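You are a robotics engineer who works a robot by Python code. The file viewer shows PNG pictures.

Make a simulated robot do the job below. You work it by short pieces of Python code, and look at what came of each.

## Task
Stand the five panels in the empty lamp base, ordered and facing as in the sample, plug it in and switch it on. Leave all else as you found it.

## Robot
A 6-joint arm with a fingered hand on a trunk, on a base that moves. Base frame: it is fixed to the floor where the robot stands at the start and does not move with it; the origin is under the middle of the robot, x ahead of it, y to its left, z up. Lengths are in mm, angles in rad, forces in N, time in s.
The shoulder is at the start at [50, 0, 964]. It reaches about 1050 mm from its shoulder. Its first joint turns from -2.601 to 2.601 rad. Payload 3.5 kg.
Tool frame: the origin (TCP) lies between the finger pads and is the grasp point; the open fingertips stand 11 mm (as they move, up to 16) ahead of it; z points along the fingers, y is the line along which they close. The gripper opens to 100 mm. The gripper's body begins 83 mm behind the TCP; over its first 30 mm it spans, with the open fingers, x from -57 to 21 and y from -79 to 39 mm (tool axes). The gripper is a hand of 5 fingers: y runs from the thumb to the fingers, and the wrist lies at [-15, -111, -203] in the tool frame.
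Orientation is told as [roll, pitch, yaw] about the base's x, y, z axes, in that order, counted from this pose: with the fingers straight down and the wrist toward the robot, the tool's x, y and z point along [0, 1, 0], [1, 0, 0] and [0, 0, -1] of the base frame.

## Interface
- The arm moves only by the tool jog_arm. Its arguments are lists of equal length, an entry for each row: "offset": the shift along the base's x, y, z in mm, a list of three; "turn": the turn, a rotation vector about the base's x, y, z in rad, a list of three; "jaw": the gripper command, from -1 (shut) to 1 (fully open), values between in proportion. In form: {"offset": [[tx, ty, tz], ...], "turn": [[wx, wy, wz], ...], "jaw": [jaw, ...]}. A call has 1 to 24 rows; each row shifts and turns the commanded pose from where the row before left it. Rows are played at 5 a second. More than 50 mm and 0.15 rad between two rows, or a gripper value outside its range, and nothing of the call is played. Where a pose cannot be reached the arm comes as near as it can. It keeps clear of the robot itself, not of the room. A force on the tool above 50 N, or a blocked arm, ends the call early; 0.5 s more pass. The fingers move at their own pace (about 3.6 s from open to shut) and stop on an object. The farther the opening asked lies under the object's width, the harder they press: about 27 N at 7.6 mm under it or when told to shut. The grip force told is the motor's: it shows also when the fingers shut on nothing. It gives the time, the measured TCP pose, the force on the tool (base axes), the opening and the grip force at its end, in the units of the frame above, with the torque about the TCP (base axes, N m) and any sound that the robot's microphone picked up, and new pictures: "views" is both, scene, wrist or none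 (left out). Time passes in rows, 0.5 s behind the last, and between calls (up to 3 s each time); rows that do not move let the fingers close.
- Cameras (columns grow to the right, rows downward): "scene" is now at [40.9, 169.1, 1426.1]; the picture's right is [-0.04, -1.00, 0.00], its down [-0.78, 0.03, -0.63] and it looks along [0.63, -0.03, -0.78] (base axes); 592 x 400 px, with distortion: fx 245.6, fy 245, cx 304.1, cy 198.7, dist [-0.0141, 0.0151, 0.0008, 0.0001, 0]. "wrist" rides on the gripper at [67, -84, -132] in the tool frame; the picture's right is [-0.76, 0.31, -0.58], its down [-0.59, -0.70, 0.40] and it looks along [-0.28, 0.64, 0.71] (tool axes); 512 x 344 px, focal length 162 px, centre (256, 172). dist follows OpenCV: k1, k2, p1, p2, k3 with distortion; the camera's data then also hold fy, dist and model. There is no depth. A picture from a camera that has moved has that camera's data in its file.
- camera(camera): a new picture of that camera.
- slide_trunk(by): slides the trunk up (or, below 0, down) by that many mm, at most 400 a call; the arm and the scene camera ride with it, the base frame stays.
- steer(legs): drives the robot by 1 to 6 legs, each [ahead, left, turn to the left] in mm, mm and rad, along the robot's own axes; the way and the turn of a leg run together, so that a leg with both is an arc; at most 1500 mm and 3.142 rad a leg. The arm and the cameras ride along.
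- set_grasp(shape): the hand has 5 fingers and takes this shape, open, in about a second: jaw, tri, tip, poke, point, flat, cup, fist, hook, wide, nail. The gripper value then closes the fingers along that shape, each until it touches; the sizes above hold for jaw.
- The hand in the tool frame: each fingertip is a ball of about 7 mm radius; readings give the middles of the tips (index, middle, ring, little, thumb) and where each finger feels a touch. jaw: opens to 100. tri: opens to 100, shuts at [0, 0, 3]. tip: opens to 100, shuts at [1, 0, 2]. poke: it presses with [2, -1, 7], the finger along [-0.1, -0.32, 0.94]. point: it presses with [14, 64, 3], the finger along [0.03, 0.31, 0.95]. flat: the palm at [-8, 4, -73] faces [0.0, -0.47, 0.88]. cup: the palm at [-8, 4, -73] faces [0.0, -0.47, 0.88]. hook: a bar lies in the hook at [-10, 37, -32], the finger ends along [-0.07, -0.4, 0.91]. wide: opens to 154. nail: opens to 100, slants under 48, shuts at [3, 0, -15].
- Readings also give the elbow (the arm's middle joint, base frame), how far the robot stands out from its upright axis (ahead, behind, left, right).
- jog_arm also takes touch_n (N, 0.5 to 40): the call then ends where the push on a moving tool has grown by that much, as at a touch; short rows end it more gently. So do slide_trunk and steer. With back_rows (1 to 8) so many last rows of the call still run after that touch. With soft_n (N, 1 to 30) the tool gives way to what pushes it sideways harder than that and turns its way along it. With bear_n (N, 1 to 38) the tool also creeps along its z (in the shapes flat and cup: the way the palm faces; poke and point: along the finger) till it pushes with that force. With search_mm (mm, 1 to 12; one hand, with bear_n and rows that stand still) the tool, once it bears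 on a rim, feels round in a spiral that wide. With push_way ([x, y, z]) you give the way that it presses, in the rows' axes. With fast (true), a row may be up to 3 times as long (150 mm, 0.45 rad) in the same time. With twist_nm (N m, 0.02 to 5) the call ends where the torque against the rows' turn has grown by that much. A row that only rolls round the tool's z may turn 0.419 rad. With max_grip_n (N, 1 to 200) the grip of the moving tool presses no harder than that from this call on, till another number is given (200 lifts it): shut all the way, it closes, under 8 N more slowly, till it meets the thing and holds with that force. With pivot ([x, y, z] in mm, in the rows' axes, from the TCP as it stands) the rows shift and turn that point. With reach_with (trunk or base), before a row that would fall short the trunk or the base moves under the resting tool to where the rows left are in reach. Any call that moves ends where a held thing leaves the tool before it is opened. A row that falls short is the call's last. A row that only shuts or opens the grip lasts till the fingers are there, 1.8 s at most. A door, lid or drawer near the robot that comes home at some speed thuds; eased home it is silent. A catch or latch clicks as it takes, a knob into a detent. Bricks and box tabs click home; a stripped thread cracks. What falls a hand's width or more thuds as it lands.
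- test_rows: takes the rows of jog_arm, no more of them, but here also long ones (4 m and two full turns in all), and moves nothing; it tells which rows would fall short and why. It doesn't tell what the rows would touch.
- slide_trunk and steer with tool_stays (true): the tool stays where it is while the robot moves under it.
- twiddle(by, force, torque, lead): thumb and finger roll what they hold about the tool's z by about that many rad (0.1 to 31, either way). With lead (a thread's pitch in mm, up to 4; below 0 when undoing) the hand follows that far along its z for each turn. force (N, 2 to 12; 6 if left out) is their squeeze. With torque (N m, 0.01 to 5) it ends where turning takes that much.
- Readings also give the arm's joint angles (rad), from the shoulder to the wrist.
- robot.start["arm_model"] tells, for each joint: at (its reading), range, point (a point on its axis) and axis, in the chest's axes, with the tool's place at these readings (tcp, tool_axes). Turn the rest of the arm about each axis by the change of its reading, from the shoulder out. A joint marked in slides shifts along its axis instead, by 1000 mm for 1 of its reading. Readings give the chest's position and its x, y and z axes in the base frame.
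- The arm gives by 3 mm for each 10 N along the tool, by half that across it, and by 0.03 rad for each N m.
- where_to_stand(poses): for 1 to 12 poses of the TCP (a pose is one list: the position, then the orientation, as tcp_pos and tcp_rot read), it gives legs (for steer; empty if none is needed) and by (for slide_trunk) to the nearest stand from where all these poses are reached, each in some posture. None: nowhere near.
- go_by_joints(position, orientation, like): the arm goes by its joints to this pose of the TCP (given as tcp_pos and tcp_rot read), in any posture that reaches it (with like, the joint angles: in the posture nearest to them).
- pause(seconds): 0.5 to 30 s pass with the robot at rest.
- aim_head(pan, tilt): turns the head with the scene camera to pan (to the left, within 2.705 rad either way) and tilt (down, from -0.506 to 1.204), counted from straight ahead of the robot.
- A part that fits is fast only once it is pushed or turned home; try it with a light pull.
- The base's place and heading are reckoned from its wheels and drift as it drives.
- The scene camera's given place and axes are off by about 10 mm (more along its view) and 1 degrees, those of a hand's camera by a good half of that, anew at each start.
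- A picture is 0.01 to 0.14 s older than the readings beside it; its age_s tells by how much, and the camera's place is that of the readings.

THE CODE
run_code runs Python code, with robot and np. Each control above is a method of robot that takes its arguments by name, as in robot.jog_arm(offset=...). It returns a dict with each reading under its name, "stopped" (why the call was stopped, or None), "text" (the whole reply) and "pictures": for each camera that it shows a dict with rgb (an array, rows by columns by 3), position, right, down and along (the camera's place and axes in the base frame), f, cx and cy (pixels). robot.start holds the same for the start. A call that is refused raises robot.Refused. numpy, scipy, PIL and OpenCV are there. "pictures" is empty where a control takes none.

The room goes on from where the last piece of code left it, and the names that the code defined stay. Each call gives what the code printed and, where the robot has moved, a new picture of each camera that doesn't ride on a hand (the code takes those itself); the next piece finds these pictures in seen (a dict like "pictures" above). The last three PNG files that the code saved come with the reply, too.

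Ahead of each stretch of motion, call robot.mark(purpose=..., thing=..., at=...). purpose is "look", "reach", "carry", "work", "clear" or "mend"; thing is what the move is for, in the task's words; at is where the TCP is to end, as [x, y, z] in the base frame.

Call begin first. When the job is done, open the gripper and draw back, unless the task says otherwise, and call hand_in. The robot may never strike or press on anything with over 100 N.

Request:
begin()

```text
The code runs in /workdir/runs/start0.
time_s: 0.0
tcp_pos: [502.3, 548.7, 1050.4]
tcp_rot: [0.001, 0.001, -0.001]
wrist_force: [-0.7, 0.4, 0.3]
wrist_torque: [0.01, -0.01, 0.01]
finger_gap: 100.1
finger_force: 0.0
shape: jaw
fingertips: [[6.2, 54.9, 1.0], [-11.3, 56.8, 4.1], [-28.4, 55.9, 0.2], [-43.2, 52.9, -20.7], [0.2, -58.4, 2.9]]
joint angles: [-1.0, 2.004, 0.0, 0.215, -0.531, -1.609, 0.871]
elbow: [343.4, 456.3, 1212.7]
trunk travel left (down, up): [-459.0, 251.0]
robot x, y, heading: [-2.8, -0.7, 0.01]
stands out: [573.0, 310.0, 634.0, 310.0]
chest position: [0.8, 1.0, 963.8]
chest axes: [[1.0, 0.0, -0.0003], [0.0, 1.0, -0.0019], [0.0003, 0.0019, 1.0]]
head pan, tilt: [-0.044, 0.888]
at 0 s; pictures: scene
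```

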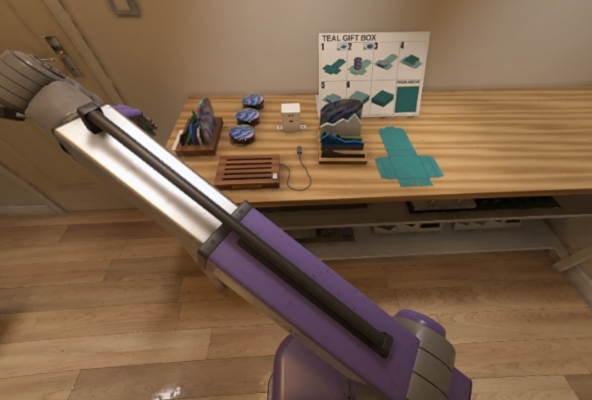

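```python
import numpy as np, cv2, json
from PIL import Image
s=robot.start
for k,v in s.items():
    if k!='pictures': print(k, v)
for k,p in s['pictures'].items():
    print(k,{a:b for a,b in p.items() if a!='rgb'})
r=robot.camera(camera='wrist')
p=r['pictures']['wrist']
print({a:b for a,b in p.items() if a!='rgb'})
Image.fromarray(p['rgb']).resize((1536,1032),Image.LANCZOS).save('w.png')
im=s['pictures']['scene']['rgb']
Image.fromarray(im[70:210,160:400]).resize((1440,840),Image.LANCZOS).save('s.png')
print([x for x in dir(robot) if not x.startswith('_')])
```

```text
stopped None
text time_s: 0.0
tcp_pos: [502.3, 548.7, 1050.4]
tcp_rot: [0.001, 0.001, -0.001]
wrist_force: [-0.7, 0.4, 0.3]
wrist_torque: [0.01, -0.01, 0.01]
finger_gap: 100.1
finger_force: 0.0
shape: jaw
fingertips: [[6.2, 54.9, 1.0], [-11.3, 56.8, 4.1], [-28.4, 55.9, 0.2], [-43.2, 52.9, -20.7], [0.2, -58.4, 2.9]]
joint angles: [-1.0, 2.004, 0.0, 0.215, -0.531, -1.609, 0.871]
elbow: [343.4, 456.3, 1212.7]
trunk travel left (down, up): [-459.0, 251.0]
robot x, y, heading: [-2.8, -0.7, 0.01]
stands out: [573.0, 310.0, 634.0, 310.0]
chest position: [0.8, 1.0, 963.8]
chest axes: [[1.0, 0.0, -0.0003], [0.0, 1.0, -0.0019], [0.0003, 0.0019, 1.0]]
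head pan, tilt: [-0.044, 0.888]
time_s 0.0
tcp_pos [502.3, 548.7, 1050.4]
tcp_rot [0.001, 0.001, -0.001]
wrist_force [-0.7, 0.4, 0.3]
wrist_torque [0.01, -0.01, 0.01]
finger_gap 100.1
finger_force 0.0
shape jaw
fingertips [[6.2, 54.9, 1.0], [-11.3, 56.8, 4.1], [-28.4, 55.9, 0.2], [-43.2, 52.9, -20.7], [0.2, -58.4, 2.9]]
joint angles [-1.0, 2.004, 0.0, 0.215, -0.531, -1.609, 0.871]
elbow [343.4, 456.3, 1212.7]
trunk travel left (down, up) [-459.0, 251.0]
robot x, y, heading [-2.8, -0.7, 0.01]
stands out [573.0, 310.0, 634.0, 310.0]
chest position [0.8, 1.0, 963.8]
chest axes [[1.0, 0.0, -0.0003], [0.0, 1.0, -0.0019], [0.0003, 0.0019, 1.0]]
head pan, tilt [-0.044, 0.888]
arm_model {'at': [-1.0006, 2.00311, 0.0, 0.2152, -0.5311, -1.60989, 0.87144], 'range': [[-2.56563, 2.56563], [0.66323, 2.40855], [0.0, 0.0], [0.0, 0.33161], [-2.86234, 2.86234], [-2.00713, 2.00713], [-3.00197, 3.00197]], 'point': [[49.8, -1.6, -129.7], [49.7, -1.9, 0.3], [226.1, 273.0, 151.7], [341.4, 452.5, 250.6], [341.4, 452.5, 250.6], [390.4, 528.9, 292.7], [429.5, 529.0, 240.8]], 'axis': [[0.0003, 0.0019, -1.0], [0.8418, -0.5398, -0.0008], [0.0, 0.0, 0.0], [0.49, 0.7636, 0.4205], [0.49, 0.7636, 0.4205], [0.6111, -0.6449, 0.4589], [0.602, 0.0023, -0.7985]], 'slides': [False, False, False, True, False, False, False], 'tcp': [501.6, 544.5, 89.8], 'tool_axes': [[-0.0001, 1.0, 0.0028], [1.0, 0.0001, 0.0002], [0.0002, 0.0028, -1.0]]}
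scene {'position': array([  40.9,  169.1, 1426.1]), 'right': array([-0.0434, -0.9991,  0.0019]), 'down': array([-0.7756,  0.0324, -0.6304]), 'along': array([ 0.6297, -0.0288, -0.7763]), 'f': 245.6, 'cx': 304.1, 'cy': 198.7, 'fy': 245.0, 'dist': array([-0.0141,  0.0151,  0.0008,  0.0001,  0.    ]), 'model': 'radial', 'age_s': 0.018}
wrist {'position': array([ 419.7,  615.1, 1181.5]), 'right': array([ 0.3077, -0.7565,  0.5769]), 'down': array([-0.7037, -0.5892, -0.3972]), 'along': array([ 0.6405, -0.2838, -0.7137]), 'f': 162.1, 'cx': 256.0, 'cy': 172.0, 'age_s': 0.028}
{'position': array([ 419.7,  615.1, 1181.5]), 'right': array([ 0.3077, -0.7565,  0.5769]), 'down': array([-0.7037, -0.5892, -0.3972]), 'along': array([ 0.6405, -0.2838, -0.7137]), 'f': 162.1, 'cx': 256.0, 'cy': 172.0, 'age_s': 0.028}
['Refused', 'start']
at 0 s; pictures: w.png, s.png
```

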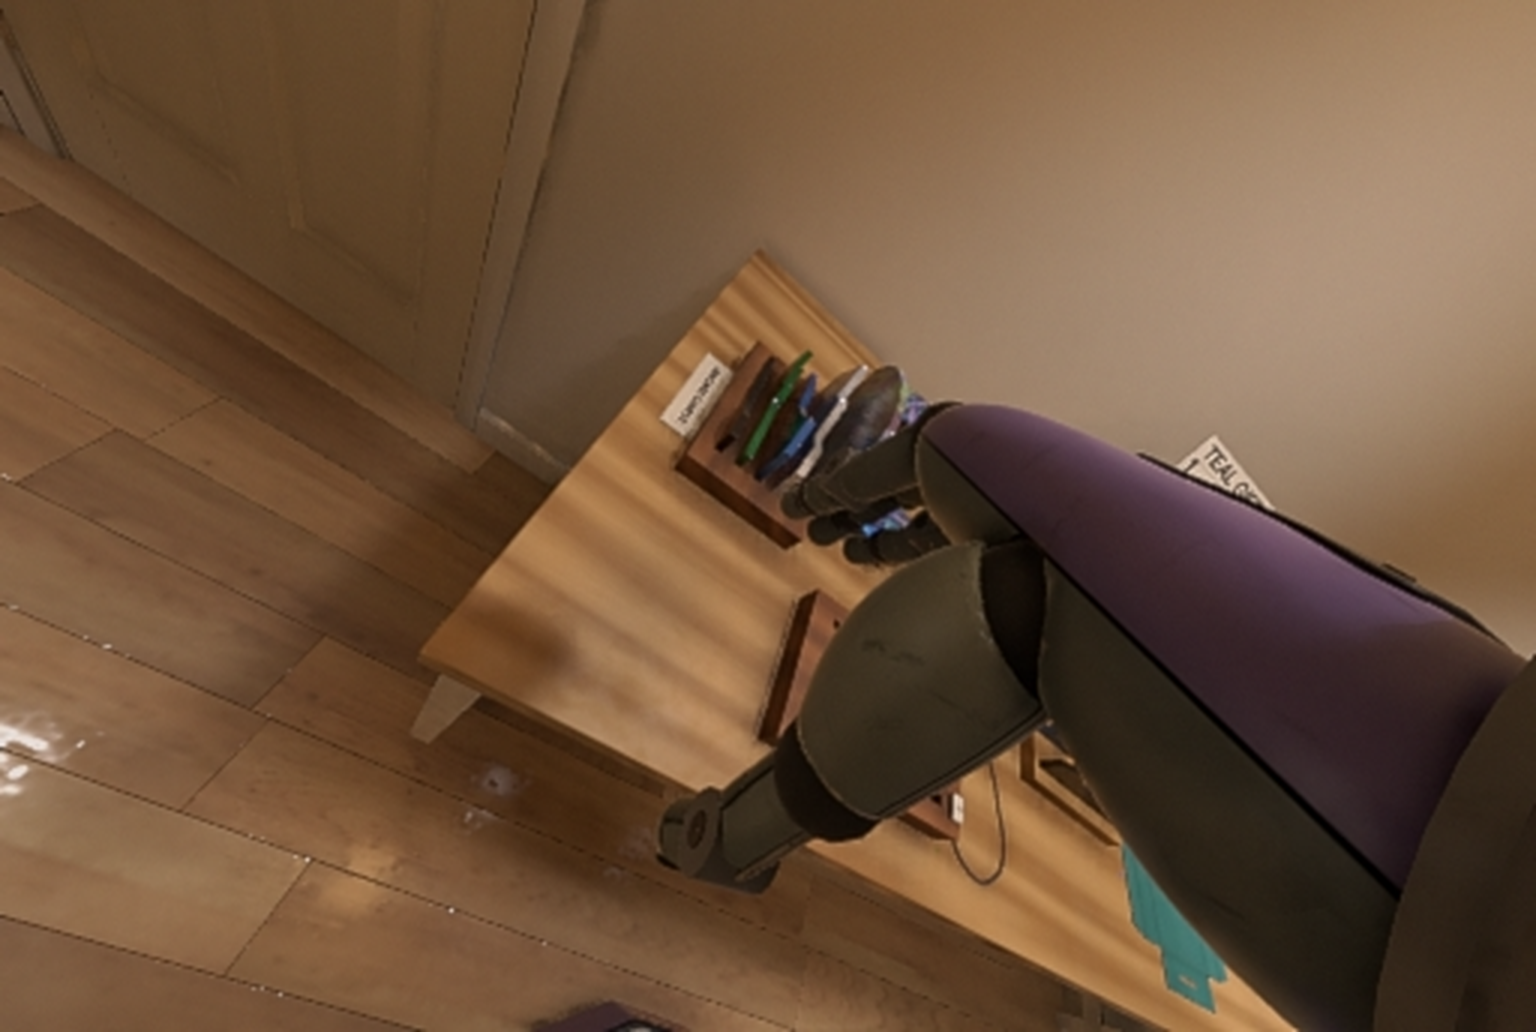

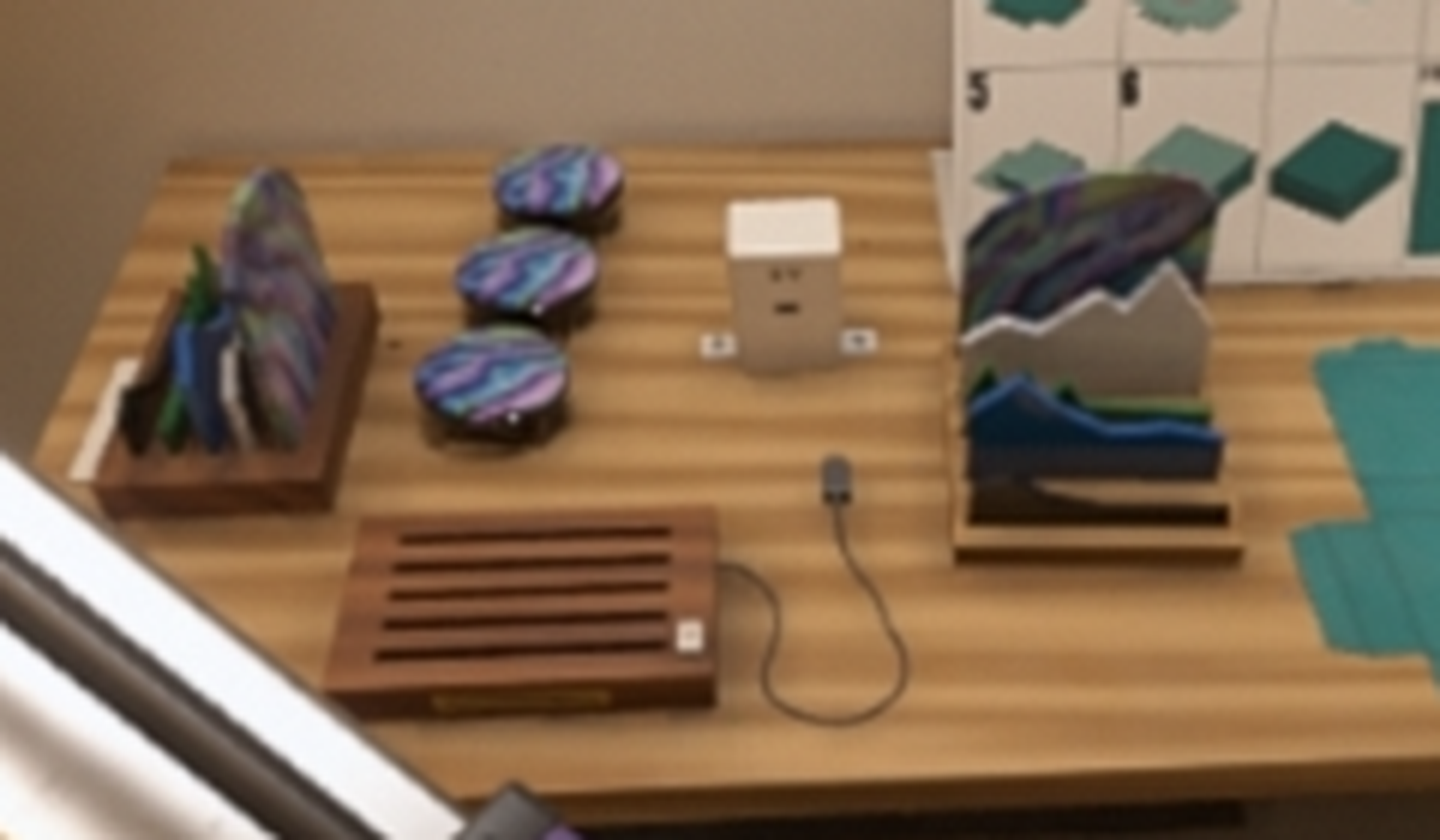

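```python
from scipy.spatial.transform import Rotation as Rot
def KD(p):
    K=np.array([[p['f'],0,p['cx']],[0,p.get('fy',p['f']),p['cy']],[0,0,1.]])
    D=np.array(p.get('dist',np.zeros(5)),float)
    return K,D
def RM(p): return np.array([p['right'],p['down'],p['along']],float)
def ray(p,u,v):
    K,D=KD(p)
    xy=cv2.undistortPoints(np.array([[[u,v]]],float),K,D)[0,0]
    d=RM(p).T@np.array([xy[0],xy[1],1.]); return np.array(p['position'],float),d/np.linalg.norm(d)
def onz(p,u,v,z):
    o,d=ray(p,u,v); return o+d*(z-o[2])/d[2]
def onplane(p,u,v,P0,n):
    o,d=ray(p,u,v); n=np.array(n,float); return o+d*((np.array(P0)-o)@n)/(d@n)
def proj(p,P):
    K,D=KD(p); P=np.atleast_2d(np.array(P,float))
    c=(P-p['position'])@RM(p).T
    return cv2.projectPoints(c,np.zeros(3),np.zeros(3),K,D)[0][:,0]
def tri(obs):
    A=np.zeros((3,3));b=np.zeros(3)
    for p,u,v in obs:
        o,d=ray(p,u,v);M=np.eye(3)-np.outer(d,d);A+=M;b+=M@o
    X=np.linalg.solve(A,b)
    return X,[np.round(proj(p,X)[0]-[u,v],1) for p,u,v in obs]
def crop(p,x0,y0,x1,y1,k,name,grid=10,gain=1.0,pts=None):
    im=p['rgb'][y0:y1,x0:x1]
    if gain!=1: im=(255*np.clip(im/255.,0,1)**(1/gain)).astype(np.uint8)
    a=np.array(Image.fromarray(im).resize(((x1-x0)*k,(y1-y0)*k),Image.BICUBIC))
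    if grid:
        for x in range((x0//grid+1)*grid,x1,grid):
            X=int((x-x0+.5)*k); cv2.line(a,(X,0),(X,8),(255,255,0),1); cv2.putText(a,str(x),(X-12,20),0,.4,(255,255,0),1)
        for y in range((y0//grid+1)*grid,y1,grid):
            Y=int((y-y0+.5)*k); cv2.line(a,(0,Y),(8,Y),(255,255,0),1); cv2.putText(a,str(y),(10,Y+4),0,.4,(255,255,0),1)
    if pts is not None:
        for u,v in pts:
            cv2.circle(a,(int((u-x0+.5)*k),int((v-y0+.5)*k)),3,(255,0,0),-1)
    Image.fromarray(a).save(name)
np.set_printoptions(precision=3,suppress=True,linewidth=160)
S0=s['pictures']['scene'];W0=p
def sc(x,y): return (160+(x+.5)/6-.5,70+(y+.5)/6-.5)
def wc(x,y): return ((x+.5)/3-.5,(y+.5)/3-.5)
for n,a,b in [('table BL',(170,160),(758,250)),('sample near-left top',(90,485),(680,456)),('base far-left top',(358,517),(818,590)),('base near right top',(718,682),(958,828)),('cable',(840,722),(982,883))]:
    print(n,tri([(S0,*sc(*a)),(W0,*wc(*b))]))
crop(S0,165,85,235,165,14,'a.png',gain=1.4)
crop(S0,305,90,380,170,14,'b.png',gain=1.4)
crop(W0,210,105,320,195,12,'c.png',gain=1.4)
```

```text
table BL (array([1135.719,  655.413,  837.881]), [array([0.7, 2.8]), array([ 1.7, -2.6])])
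sample near-left top (array([701.591, 582.407, 876.612]), [array([-0.9,  3.5]), array([ 4. , -2.7])])
base far-left top (array([665.913, 422.411, 882.821]), [array([-0.5,  2.4]), array([ 2.4, -1.9])])
base near right top (array([548.403, 221.843, 876.519]), [array([-0.1,  0.5]), array([ 0.5, -0.4])])
cable (array([528.247, 161.949, 860.544]), [array([-0.4,  1.7]), array([ 1.5, -1.3])])
at 0 s; pictures: a.png, b.png, c.png
```

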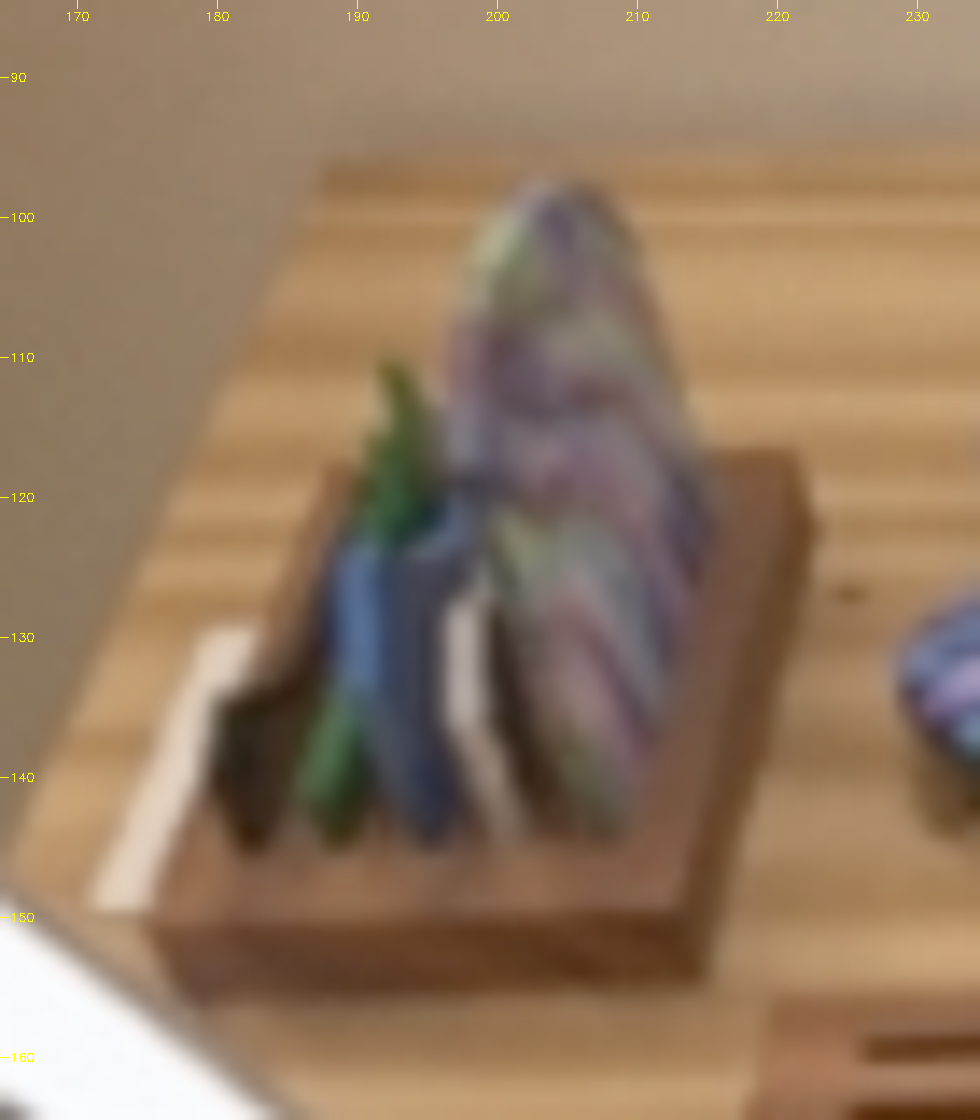

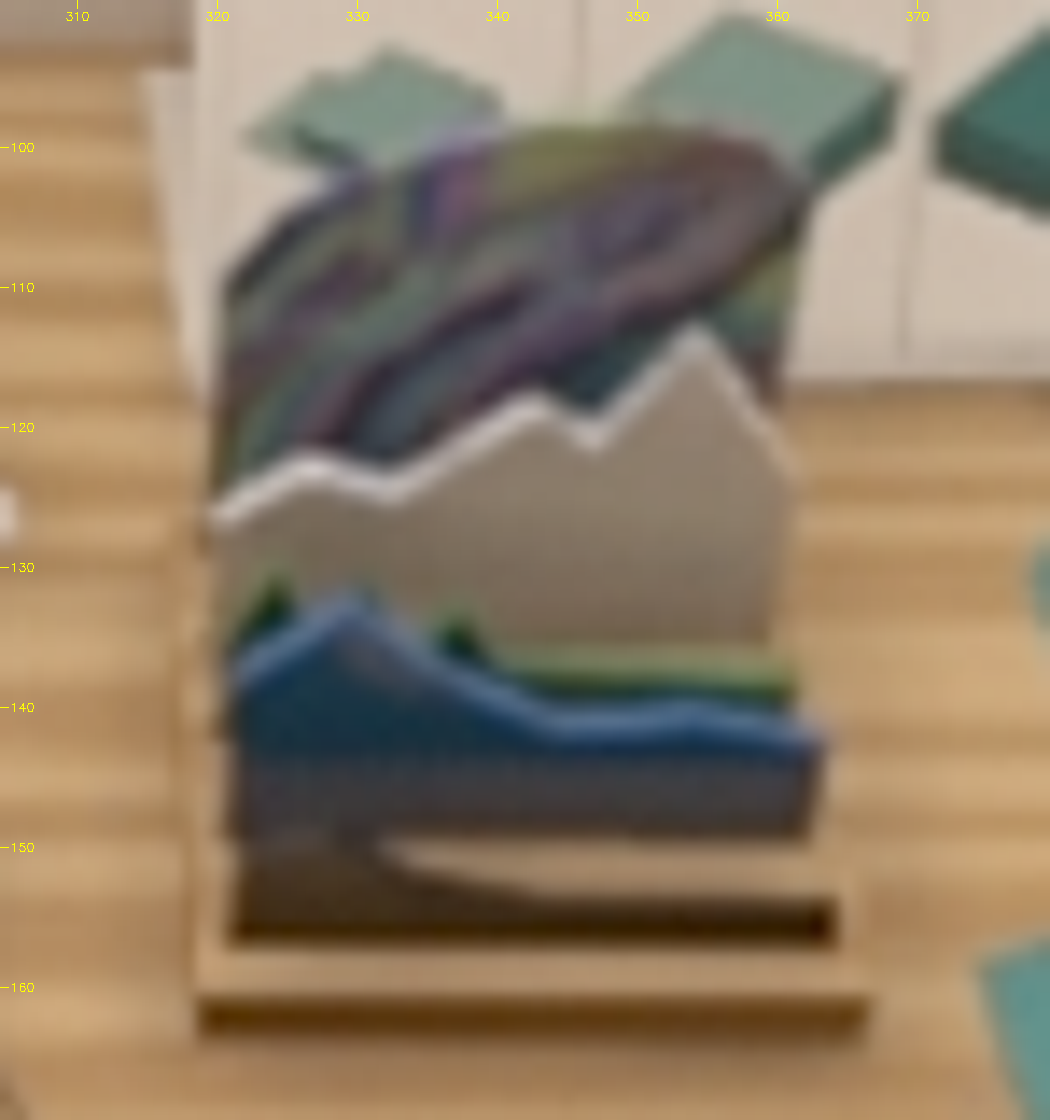

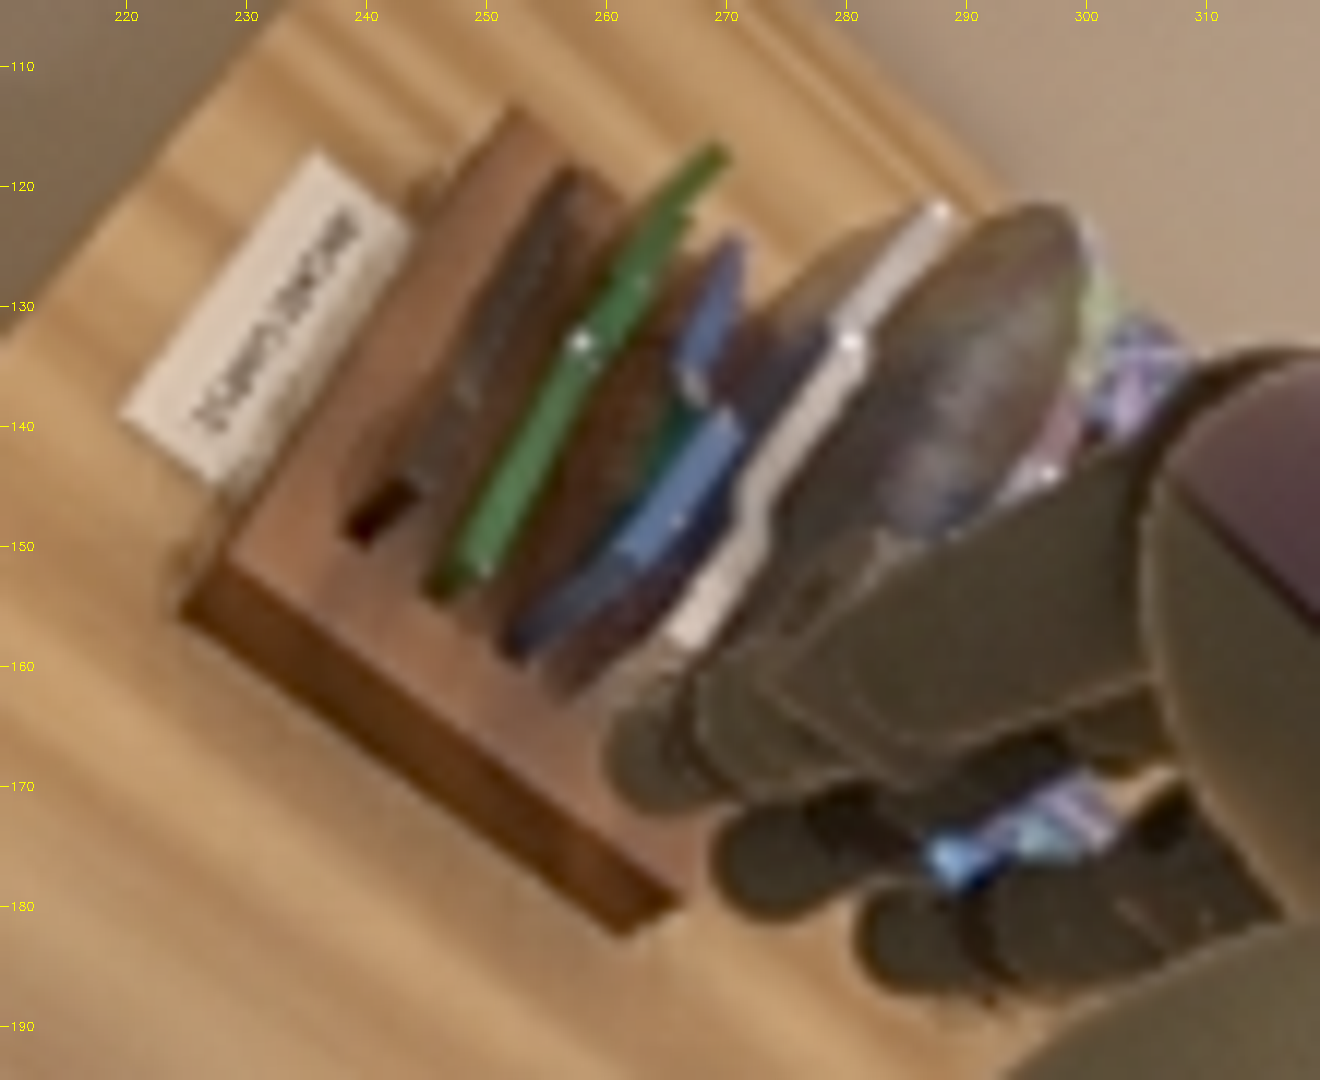

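```python
def avgcam(c,n=8):
    ps=[robot.camera(camera=c)['pictures'][c] for i in range(n)]
    p=dict(ps[-1]); st=np.array([q['rgb'] for q in ps],float)
    p['rgb']=np.round(st.mean(0)).astype(np.uint8); p['sd']=st.std(0).mean()
    return p
S0a=avgcam('scene',4); print(S0a['sd'],S0a['position'],S0a['along'])
crop(S0a,208,145,320,198,14,'a.png',gain=1.3)
crop(S0a,268,95,320,165,16,'b.png',gain=1.3)
for z in (850,880):
  print(z)
  for n,a in [('base FL',(325,692)),('base FR',(718,682)),('base BR',(716,508)),('base BL',(358,517)),('s1L',(376,657)),('s1R',(668,645)),('s5L',(399,541)),('s5R',(671,531)),('btn',(690,635)),('base FRbot',(714,707)),('rackFL',(955,548)),('rackFR',(1245,548)),('rackFLb',(955,563)),('plugtip',(836,457)),('plugback',(838,503)),('sockbot',(788,372)),('samp',(90,485)),('samp',(325,482)),('samp',(374,283)),('samp',(172,287)),('edge',(700,790)),('edge',(1400,757))]:
    print(n,onz(S0,*sc(*a),z))
```

```text
0.6026240036224054 [  40.9  169.1 1426.1] [ 0.63  -0.029 -0.776]
850
base FL [576.669 431.432 850.   ]
base FR [575.014 224.057 850.   ]
base BR [715.36  228.152 850.   ]
base BL [716.41  438.435 850.   ]
s1L [601.254 408.74  850.   ]
s1R [603.541 251.734 850.   ]
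s5L [694.241 410.986 850.   ]
s5R [696.118 253.898 850.   ]
btn [610.65  240.053 850.   ]
base FRbot [557.265 225.78  850.   ]
rackFL [674.633  89.817 850.   ]
rackFR [667.922 -77.466 850.   ]
rackFLb [662.011  90.843 850.   ]
plugtip [759.686 155.867 850.   ]
plugback [716.84  155.961 850.   ]
sockbot [847.52 184.4  850.  ]
samp [752.75  604.808 850.   ]
samp [749.312 463.904 850.   ]
samp [962.767 470.415 850.   ]
samp [964.019 609.411 850.   ]
edge [501.853 231.526 850.   ]
edge [ 508.578 -124.255  850.   ]
880
base FL [548.769 417.771 880.   ]
base FR [547.201 221.195 880.   ]
base BR [680.238 225.077 880.   ]
base BL [681.234 424.41  880.   ]
s1L [572.074 396.261 880.   ]
s1R [574.242 247.431 880.   ]
s5L [660.219 398.39  880.   ]
s5R [661.998 249.482 880.   ]
btn [580.98  236.359 880.   ]
base FRbot [530.375 222.829 880.   ]
rackFL [641.632  93.945 880.   ]
rackFR [635.27  -64.626 880.   ]
rackFLb [629.667  94.918 880.   ]
plugtip [722.256 156.556 880.   ]
plugback [681.641 156.646 880.   ]
sockbot [805.516 183.603 880.   ]
samp [715.681 582.119 880.   ]
samp [712.422 448.552 880.   ]
samp [914.761 454.724 880.   ]
samp [915.948 586.482 880.   ]
edge [477.849 228.275 880.   ]
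edge [ 484.224 -108.979  880.   ]
at 0 s; pictures: a.png, b.png
```

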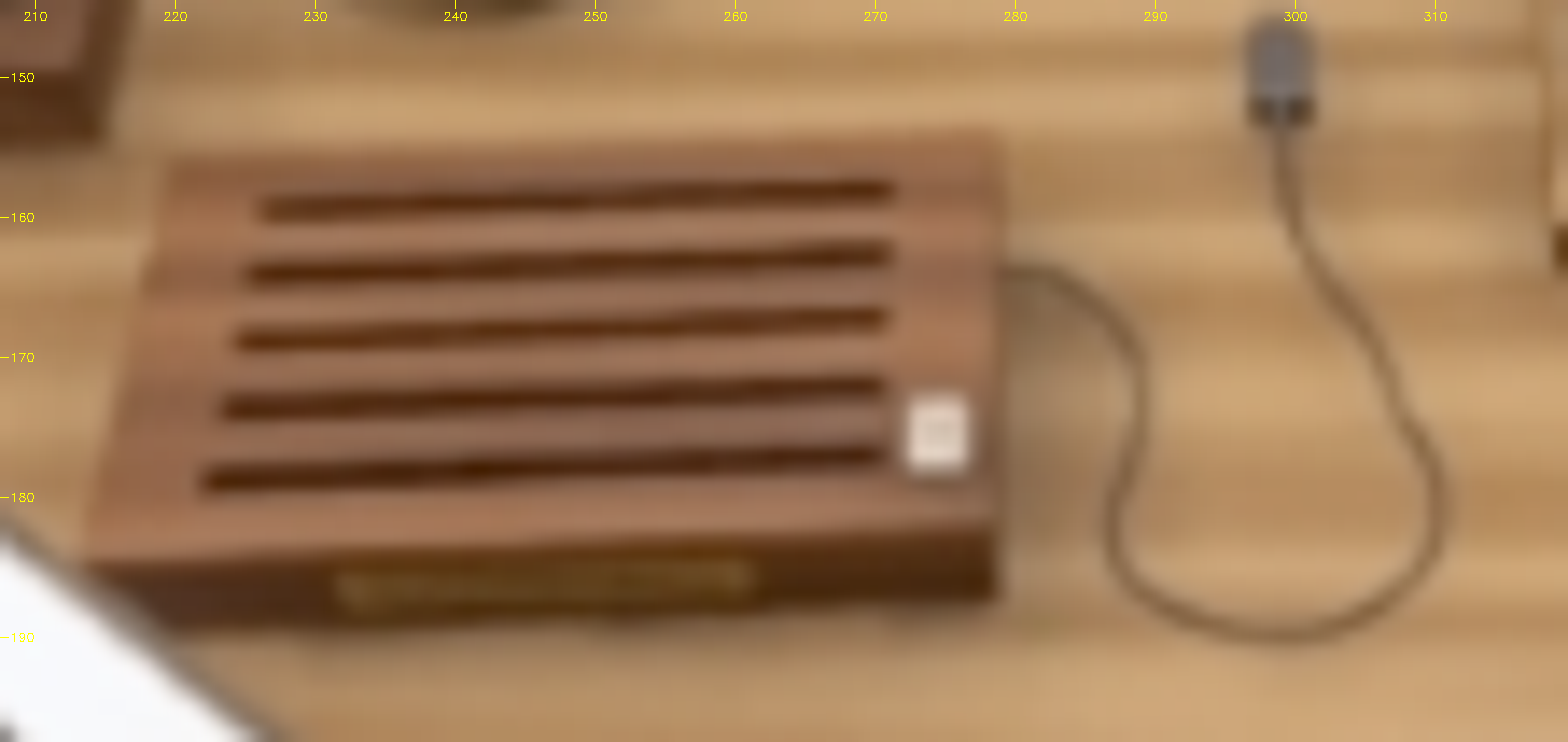

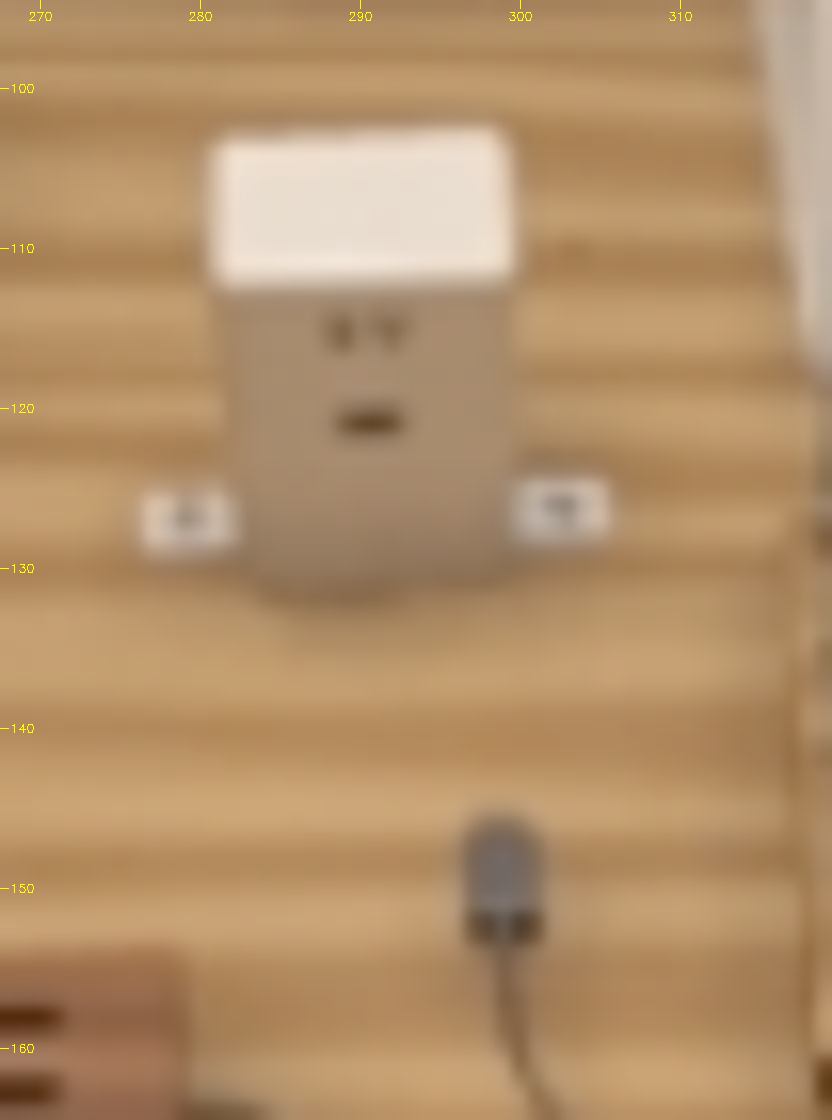

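```python
zt=850; zr=866
for n,uv in [('dark L',(320.7,157.2)),('dark R',(364.3,157.0)),('blue R',(362.3,149.7)),('rack FL',(318.5,160.6)),('rack FR',(367,160.6))]:
    print(n,onz(S0,*uv,zr))
a=onz(S0,320.7,157.2,zr);b=onz(S0,364.3,157.0,zr)
ey=(a-b)/np.linalg.norm(a-b); ex=np.cross(ey,[0,0,1]); c0=(a+b)/2
print(ey,ex,c0,np.linalg.norm(a-b))
pitch=(onz(S0,362.3,149.7,zr)-c0)@ex; print('pitch',pitch)
prof={'dark':(0,[(321,150.5),(326,149.8),(331,150.5),(336,152.5),(343,154),(364.5,154)]),
'blue':(1,[(321.5,138.5),(330,133.5),(336,138),(344,142.3),(354,141.5),(363.5,143.3)]),
'green':(2,[(324.3,131),(330.5,131),(337.3,133.5),(342,137.5),(361,137.8)]),
'white':(3,[(320,127.3),(326.5,123.7),(332.5,125.5),(342.5,119),(347,121.8),(354,114),(361.5,123)]),
'sky':(4,[(320.5,110),(325,105),(331,102.5),(340,100),(350,99.5),(357,100),(362.5,104)])}
PR={}
for n,(i,pts) in prof.items():
    P=np.array([onplane(S0,u,v,c0+ex*pitch*i,ex) for u,v in pts])
    PR[n]=np.c_[(P-c0)@ey,P[:,2]-zt]
    print(n,np.round(PR[n]).tolist())
```

```text
dark L [675.445  83.853 866.   ]
dark R [670.514 -65.168 866.   ]
blue R [709.031 -65.789 866.   ]
rack FL [658.638  92.732 866.   ]
rack FR [652.084 -70.661 866.   ]
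[0.033 0.999 0.   ] [ 0.999 -0.033  0.   ] [672.98    9.343 866.   ] 149.10300201302869
pitch 38.516524814913915
dark [[75.0, 45.0], [59.0, 48.0], [42.0, 45.0], [24.0, 36.0], [0.0, 30.0], [-73.0, 29.0]]
blue [[72.0, 65.0], [46.0, 85.0], [24.0, 67.0], [-5.0, 49.0], [-39.0, 52.0], [-73.0, 44.0]]
green [[61.0, 67.0], [39.0, 67.0], [15.0, 57.0], [-4.0, 40.0], [-71.0, 38.0]]
white [[73.0, 56.0], [51.0, 71.0], [29.0, 63.0], [-4.0, 89.0], [-21.0, 78.0], [-41.0, 109.0], [-73.0, 73.0]]
sky [[72.0, 101.0], [57.0, 120.0], [37.0, 129.0], [7.0, 139.0], [-27.0, 140.0], [-52.0, 138.0], [-73.0, 124.0]]
at 0 s; pictures: none, as the robot has not moved
```

```python
from scipy.optimize import least_squares
W0a=avgcam('wrist',4)
def fitrect(p,uvs,loc,z,x0):
    def f(x):
        c,s_=np.cos(x[2]),np.sin(x[2])
        P=np.array([[x[0]+c*a-s_*b,x[1]+s_*a+c*b,x[3]+h] for a,b,h in loc])
        return np.r_[(proj(p,P)-np.array(uvs)).ravel(),(x[3]-z)/30]
    r=least_squares(f,list(x0)+[z]); return r.x,r.fun
# lamp frame: a= depth (front -), b= left +
xs,res=fitrect(S0,[(174.8,150.2),(213.7,149.7),(221.5,116.7),(188,117.5)],[(-66,-100,0),(66,-100,0),(66,100,0),(-66,100,0)],880,[815,518,-1.57]);print(xs,res)
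xw,res=fitrect(W0,[(228.5,151),(266.5,179.7),(252.5,113),(224.3,155.3),(261.3,182.7)],[(-66,-100,0),(66,-100,0),(-66,100,0),(-66,-100,-28),(66,-100,-28)],880,[815,518,-1.57]);print(xw,res)
def overlay(p,x,flip,box,k):
    x0,y0,x1,y1=box
    im=(255*(p['rgb'][y0:y1,x0:x1]/255.)**(1/1.5)).astype(np.uint8)
    a=np.array(Image.fromarray(im).resize(((x1-x0)*k,(y1-y0)*k),Image.BICUBIC))
    c,s_=np.cos(x[2]),np.sin(x[2])
    if flip==0: return a
    for i,(n,col) in enumerate([('dark',(255,0,0)),('green',(0,255,0)),('blue',(0,255,255)),('white',(255,255,255)),('sky',(255,0,255))]):
        pr=PR[n]; pts=[(74,16)]+[tuple(q) for q in pr]+[(-74,16)]
        A=-44+22*i
        P=np.array([[x[0]+c*A-s_*b*flip,x[1]+s_*A+c*b*flip,x[3]+h-16] for b,h in pts])
        uv=((proj(p,P)-[x0,y0]+.5)*k).astype(np.int32)
        cv2.polylines(a,[uv],False,col,1)
    return a
Image.fromarray(np.hstack([overlay(S0a,xs,f,(170,90,230,160),10) for f in (0,1,-1)])).save('a.png')
Image.fromarray(np.hstack([overlay(W0a,xw,f,(225,105,310,185),10) for f in (1,-1)])).save('b.png')
```

```text
[819.936 520.45   -1.546 876.616] [-0.157  0.499 -0.196 -0.705  0.339 -0.136  0.067  0.358 -0.113]
[805.205 518.182  -1.551 865.253] [ 0.265 -0.364  0.364 -0.266  0.047 -0.012 -0.281  0.438 -0.39   0.208 -0.492]
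at 0 s; pictures: a.png, b.png
```

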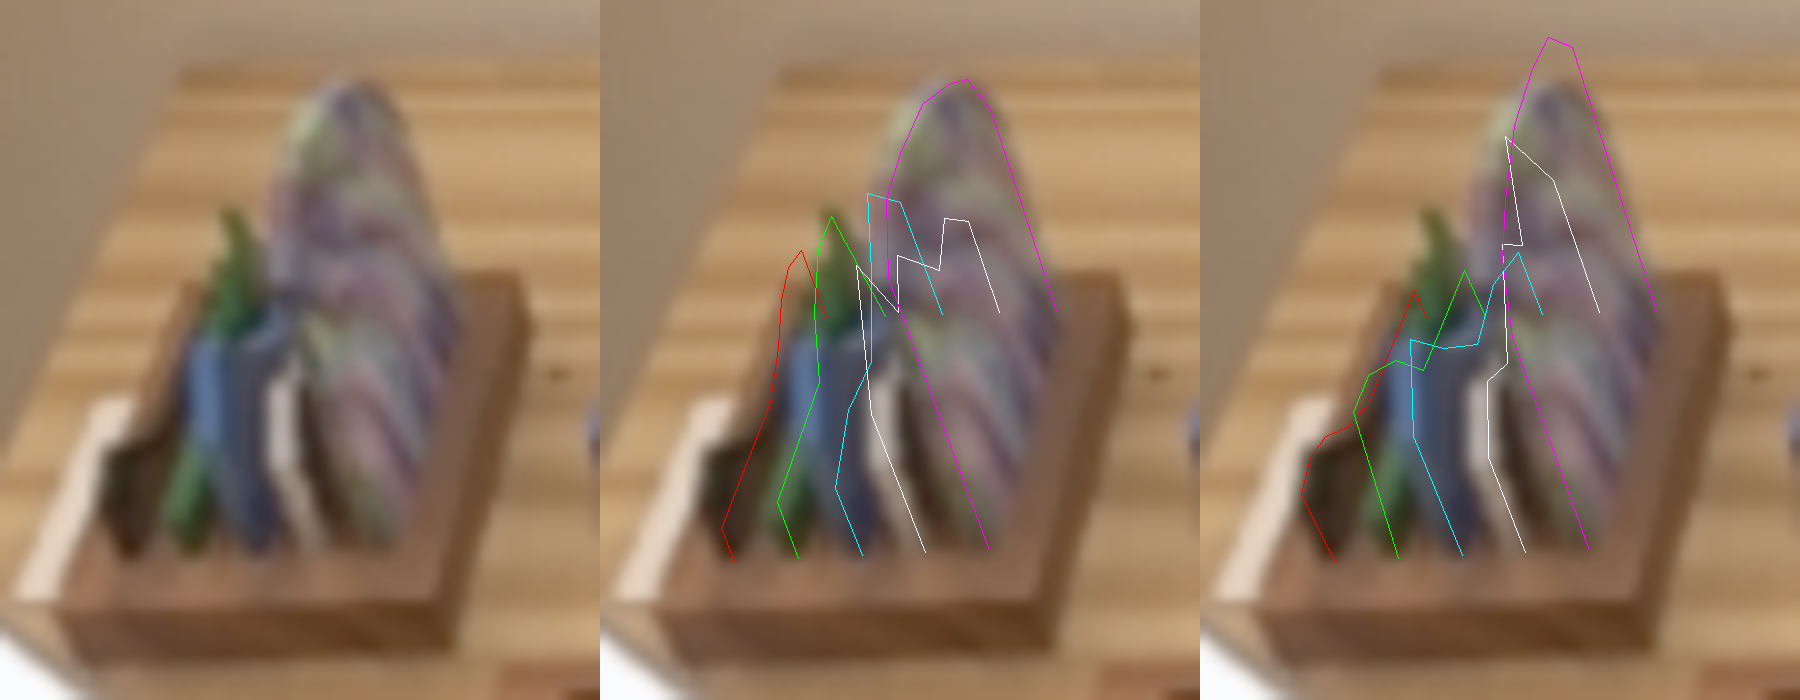

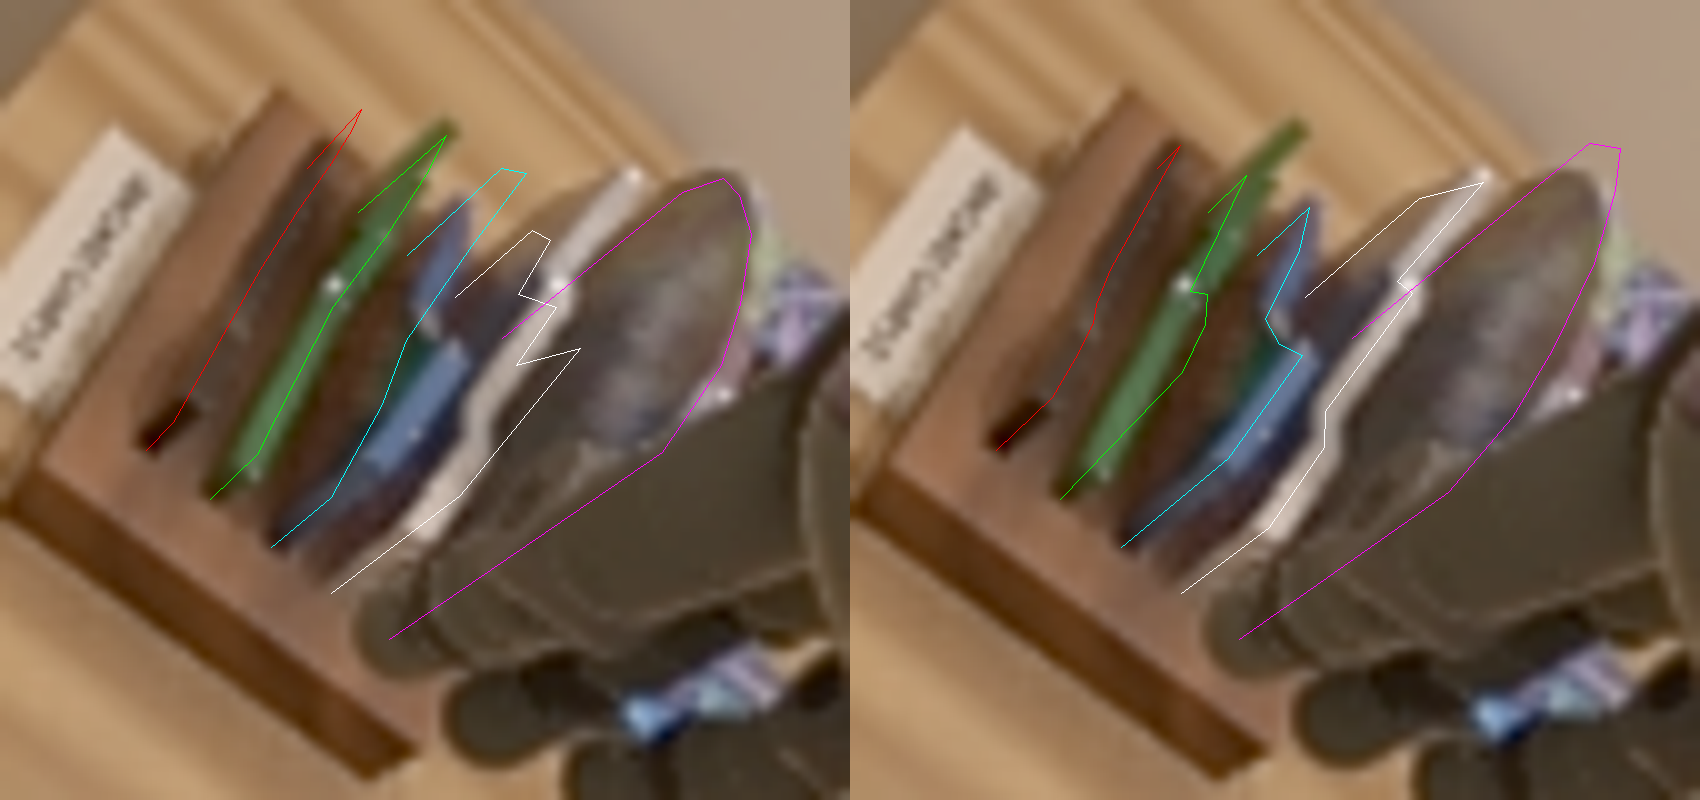

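```python
AM=s['arm_model']
R0=np.array([[0,1,0],[1,0,0],[0,0,-1.]]).T
def Rrpy(rpy): return Rot.from_euler('xyz',rpy).as_matrix()@R0
def rpyR(R): return Rot.from_matrix(R@R0.T).as_euler('xyz')
def Rz(a): return Rot.from_rotvec([0,0,a]).as_matrix()
def Rx(a): return Rot.from_rotvec([a,0,0]).as_matrix()
def Ry(a): return Rot.from_rotvec([0,a,0]).as_matrix()
TA=np.array(AM['tool_axes']).T
WR=TA.T@(np.array(AM['point'][5])-AM['tcp']); HA=TA.T@np.array(AM['axis'][6]); print(WR,HA)
def reach(P,R,sh):
    w=np.array(P)+R@WR; d=w-sh; L=np.linalg.norm(d); d/=L
    return L,np.arccos(d@(R@HA))
def poses(t):
    out=[]
    Rr=Rx(-t)@R0; Rb=Rz(np.pi)@Rr
    for n,i,j,b,h in [('dark',0,0,10,27),('blue',1,2,44,72),('white',3,3,-5,75)]:
        for up in (0,60): out.append((n+'R',[676+38.5*i,9+b,850+h+up],Rr))
        for up in (0,30): out.append((n+'B',[573+22*j,322-b,864+h+up],Rb))
    return out
for t in np.radians([0,7,14,20]):
    best=[]
    for sx in range(50,221,10):
        for sy in range(-400,100,10):
            for sz in (1150,1180,1210):
                m=1e9
                for n,P,R in poses(t):
                    L,a=reach(P,R,np.array([sx,sy,sz]))
                    m=min(m,(L-480)/4,(811-L)/4,np.degrees(2.007-a))
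                    if m<-6:break
                best.append((round(m,1),sx,sy,sz))
    best.sort(reverse=True); print(np.degrees(t),best[:5])
```

```text
[ -15.021 -111.161 -202.966] [0.    0.602 0.799]
0.0 [(np.float64(-0.7), 130, -180, 1210), (np.float64(-0.9), 120, -170, 1210), (np.float64(-1.0), 120, -160, 1210), (np.float64(-1.3), 120, -150, 1210), (np.float64(-1.3), 110, -160, 1210)]
7.0 [(np.float64(2.2), 120, -170, 1210), (np.float64(1.9), 140, -200, 1210), (np.float64(1.9), 120, -160, 1210), (np.float64(1.8), 130, -180, 1210), (np.float64(1.8), 130, -190, 1210)]
14.0 [(np.float64(5.5), 130, -190, 1210), (np.float64(5.1), 120, -180, 1210), (np.float64(5.0), 140, -200, 1210), (np.float64(4.9), 160, -230, 1210), (np.float64(4.9), 120, -170, 1210)]
20.0 [(np.float64(8.1), 160, -230, 1210), (np.float64(8.1), 130, -190, 1210), (np.float64(7.9), 150, -220, 1210), (np.float64(7.9), 140, -200, 1210), (np.float64(7.7), 170, -250, 1150)]
at 0 s; pictures: none, as the robot has not moved
```

```python
LOG=[]
def show(r,keys=('time_s','stopped','tcp_pos','tcp_rot','wrist_force','wrist_torque','finger_gap','finger_force')):
    global last
    last=r; LOG.append(r)
    print(r['text'])
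robot.mark(purpose='reach',thing='dark panel',at=[582,359,1050])
r=robot.steer(legs=[[80,-190,0]]); show(r)
S1=avgcam('scene',3); W1=avgcam('wrist',3); W1['r']=r; W0a['r']=s
def big(p,name,k=3,gain=1.2): crop(p,0,0,p['rgb'].shape[1],p['rgb'].shape[0],k,name,grid=20,gain=gain)
big(W1,'w.png'); crop(S1,90,95,330,235,7,'s.png',gain=1.2)
print({a:b for a,b in S1.items() if a!='rgb'})
```

```text
time_s: 1.9
tcp_pos: [582.2, 361.5, 1049.7]
tcp_rot: [0.001, 0.001, -0.001]
wrist_force: [0.9, 0.1, 0.3]
wrist_torque: [0.0, 0.04, 0.0]
finger_gap: 100.1
finger_force: 0.0
shape: jaw
fingertips: [[6.2, 54.9, 1.0], [-11.3, 56.8, 4.1], [-28.4, 55.9, 0.2], [-43.2, 52.9, -20.7], [0.2, -58.4, 2.9]]
joint angles: [-1.0, 2.004, 0.0, 0.215, -0.531, -1.611, 0.871]
elbow: [421.7, 267.8, 1212.6]
trunk travel left (down, up): [-459.0, 251.0]
robot x, y, heading: [78.2, -185.9, 0.002]
stands out: [573.0, 333.0, 634.0, 310.0]
chest position: [80.1, -184.5, 963.0]
chest axes: [[1.0, -0.0008, -0.0003], [0.0008, 1.0, -0.0019], [0.0003, 0.0019, 1.0]]
head pan, tilt: [-0.044, 0.888]
{'position': array([ 120.6,  -17.3, 1426.2]), 'right': array([-0.044, -0.999,  0.002]), 'down': array([-0.776,  0.033, -0.63 ]), 'along': array([ 0.63 , -0.029, -0.776]), 'f': 245.6, 'cx': 304.1, 'cy': 198.7, 'fy': 245.0, 'dist': array([-0.014,  0.015,  0.001,  0.   ,  0.   ]), 'model': 'radial', 'age_s': 0.027, 'sd': np.float64(0.538035205988493)}
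at 2 s; pictures: scene, w.png, s.png
```

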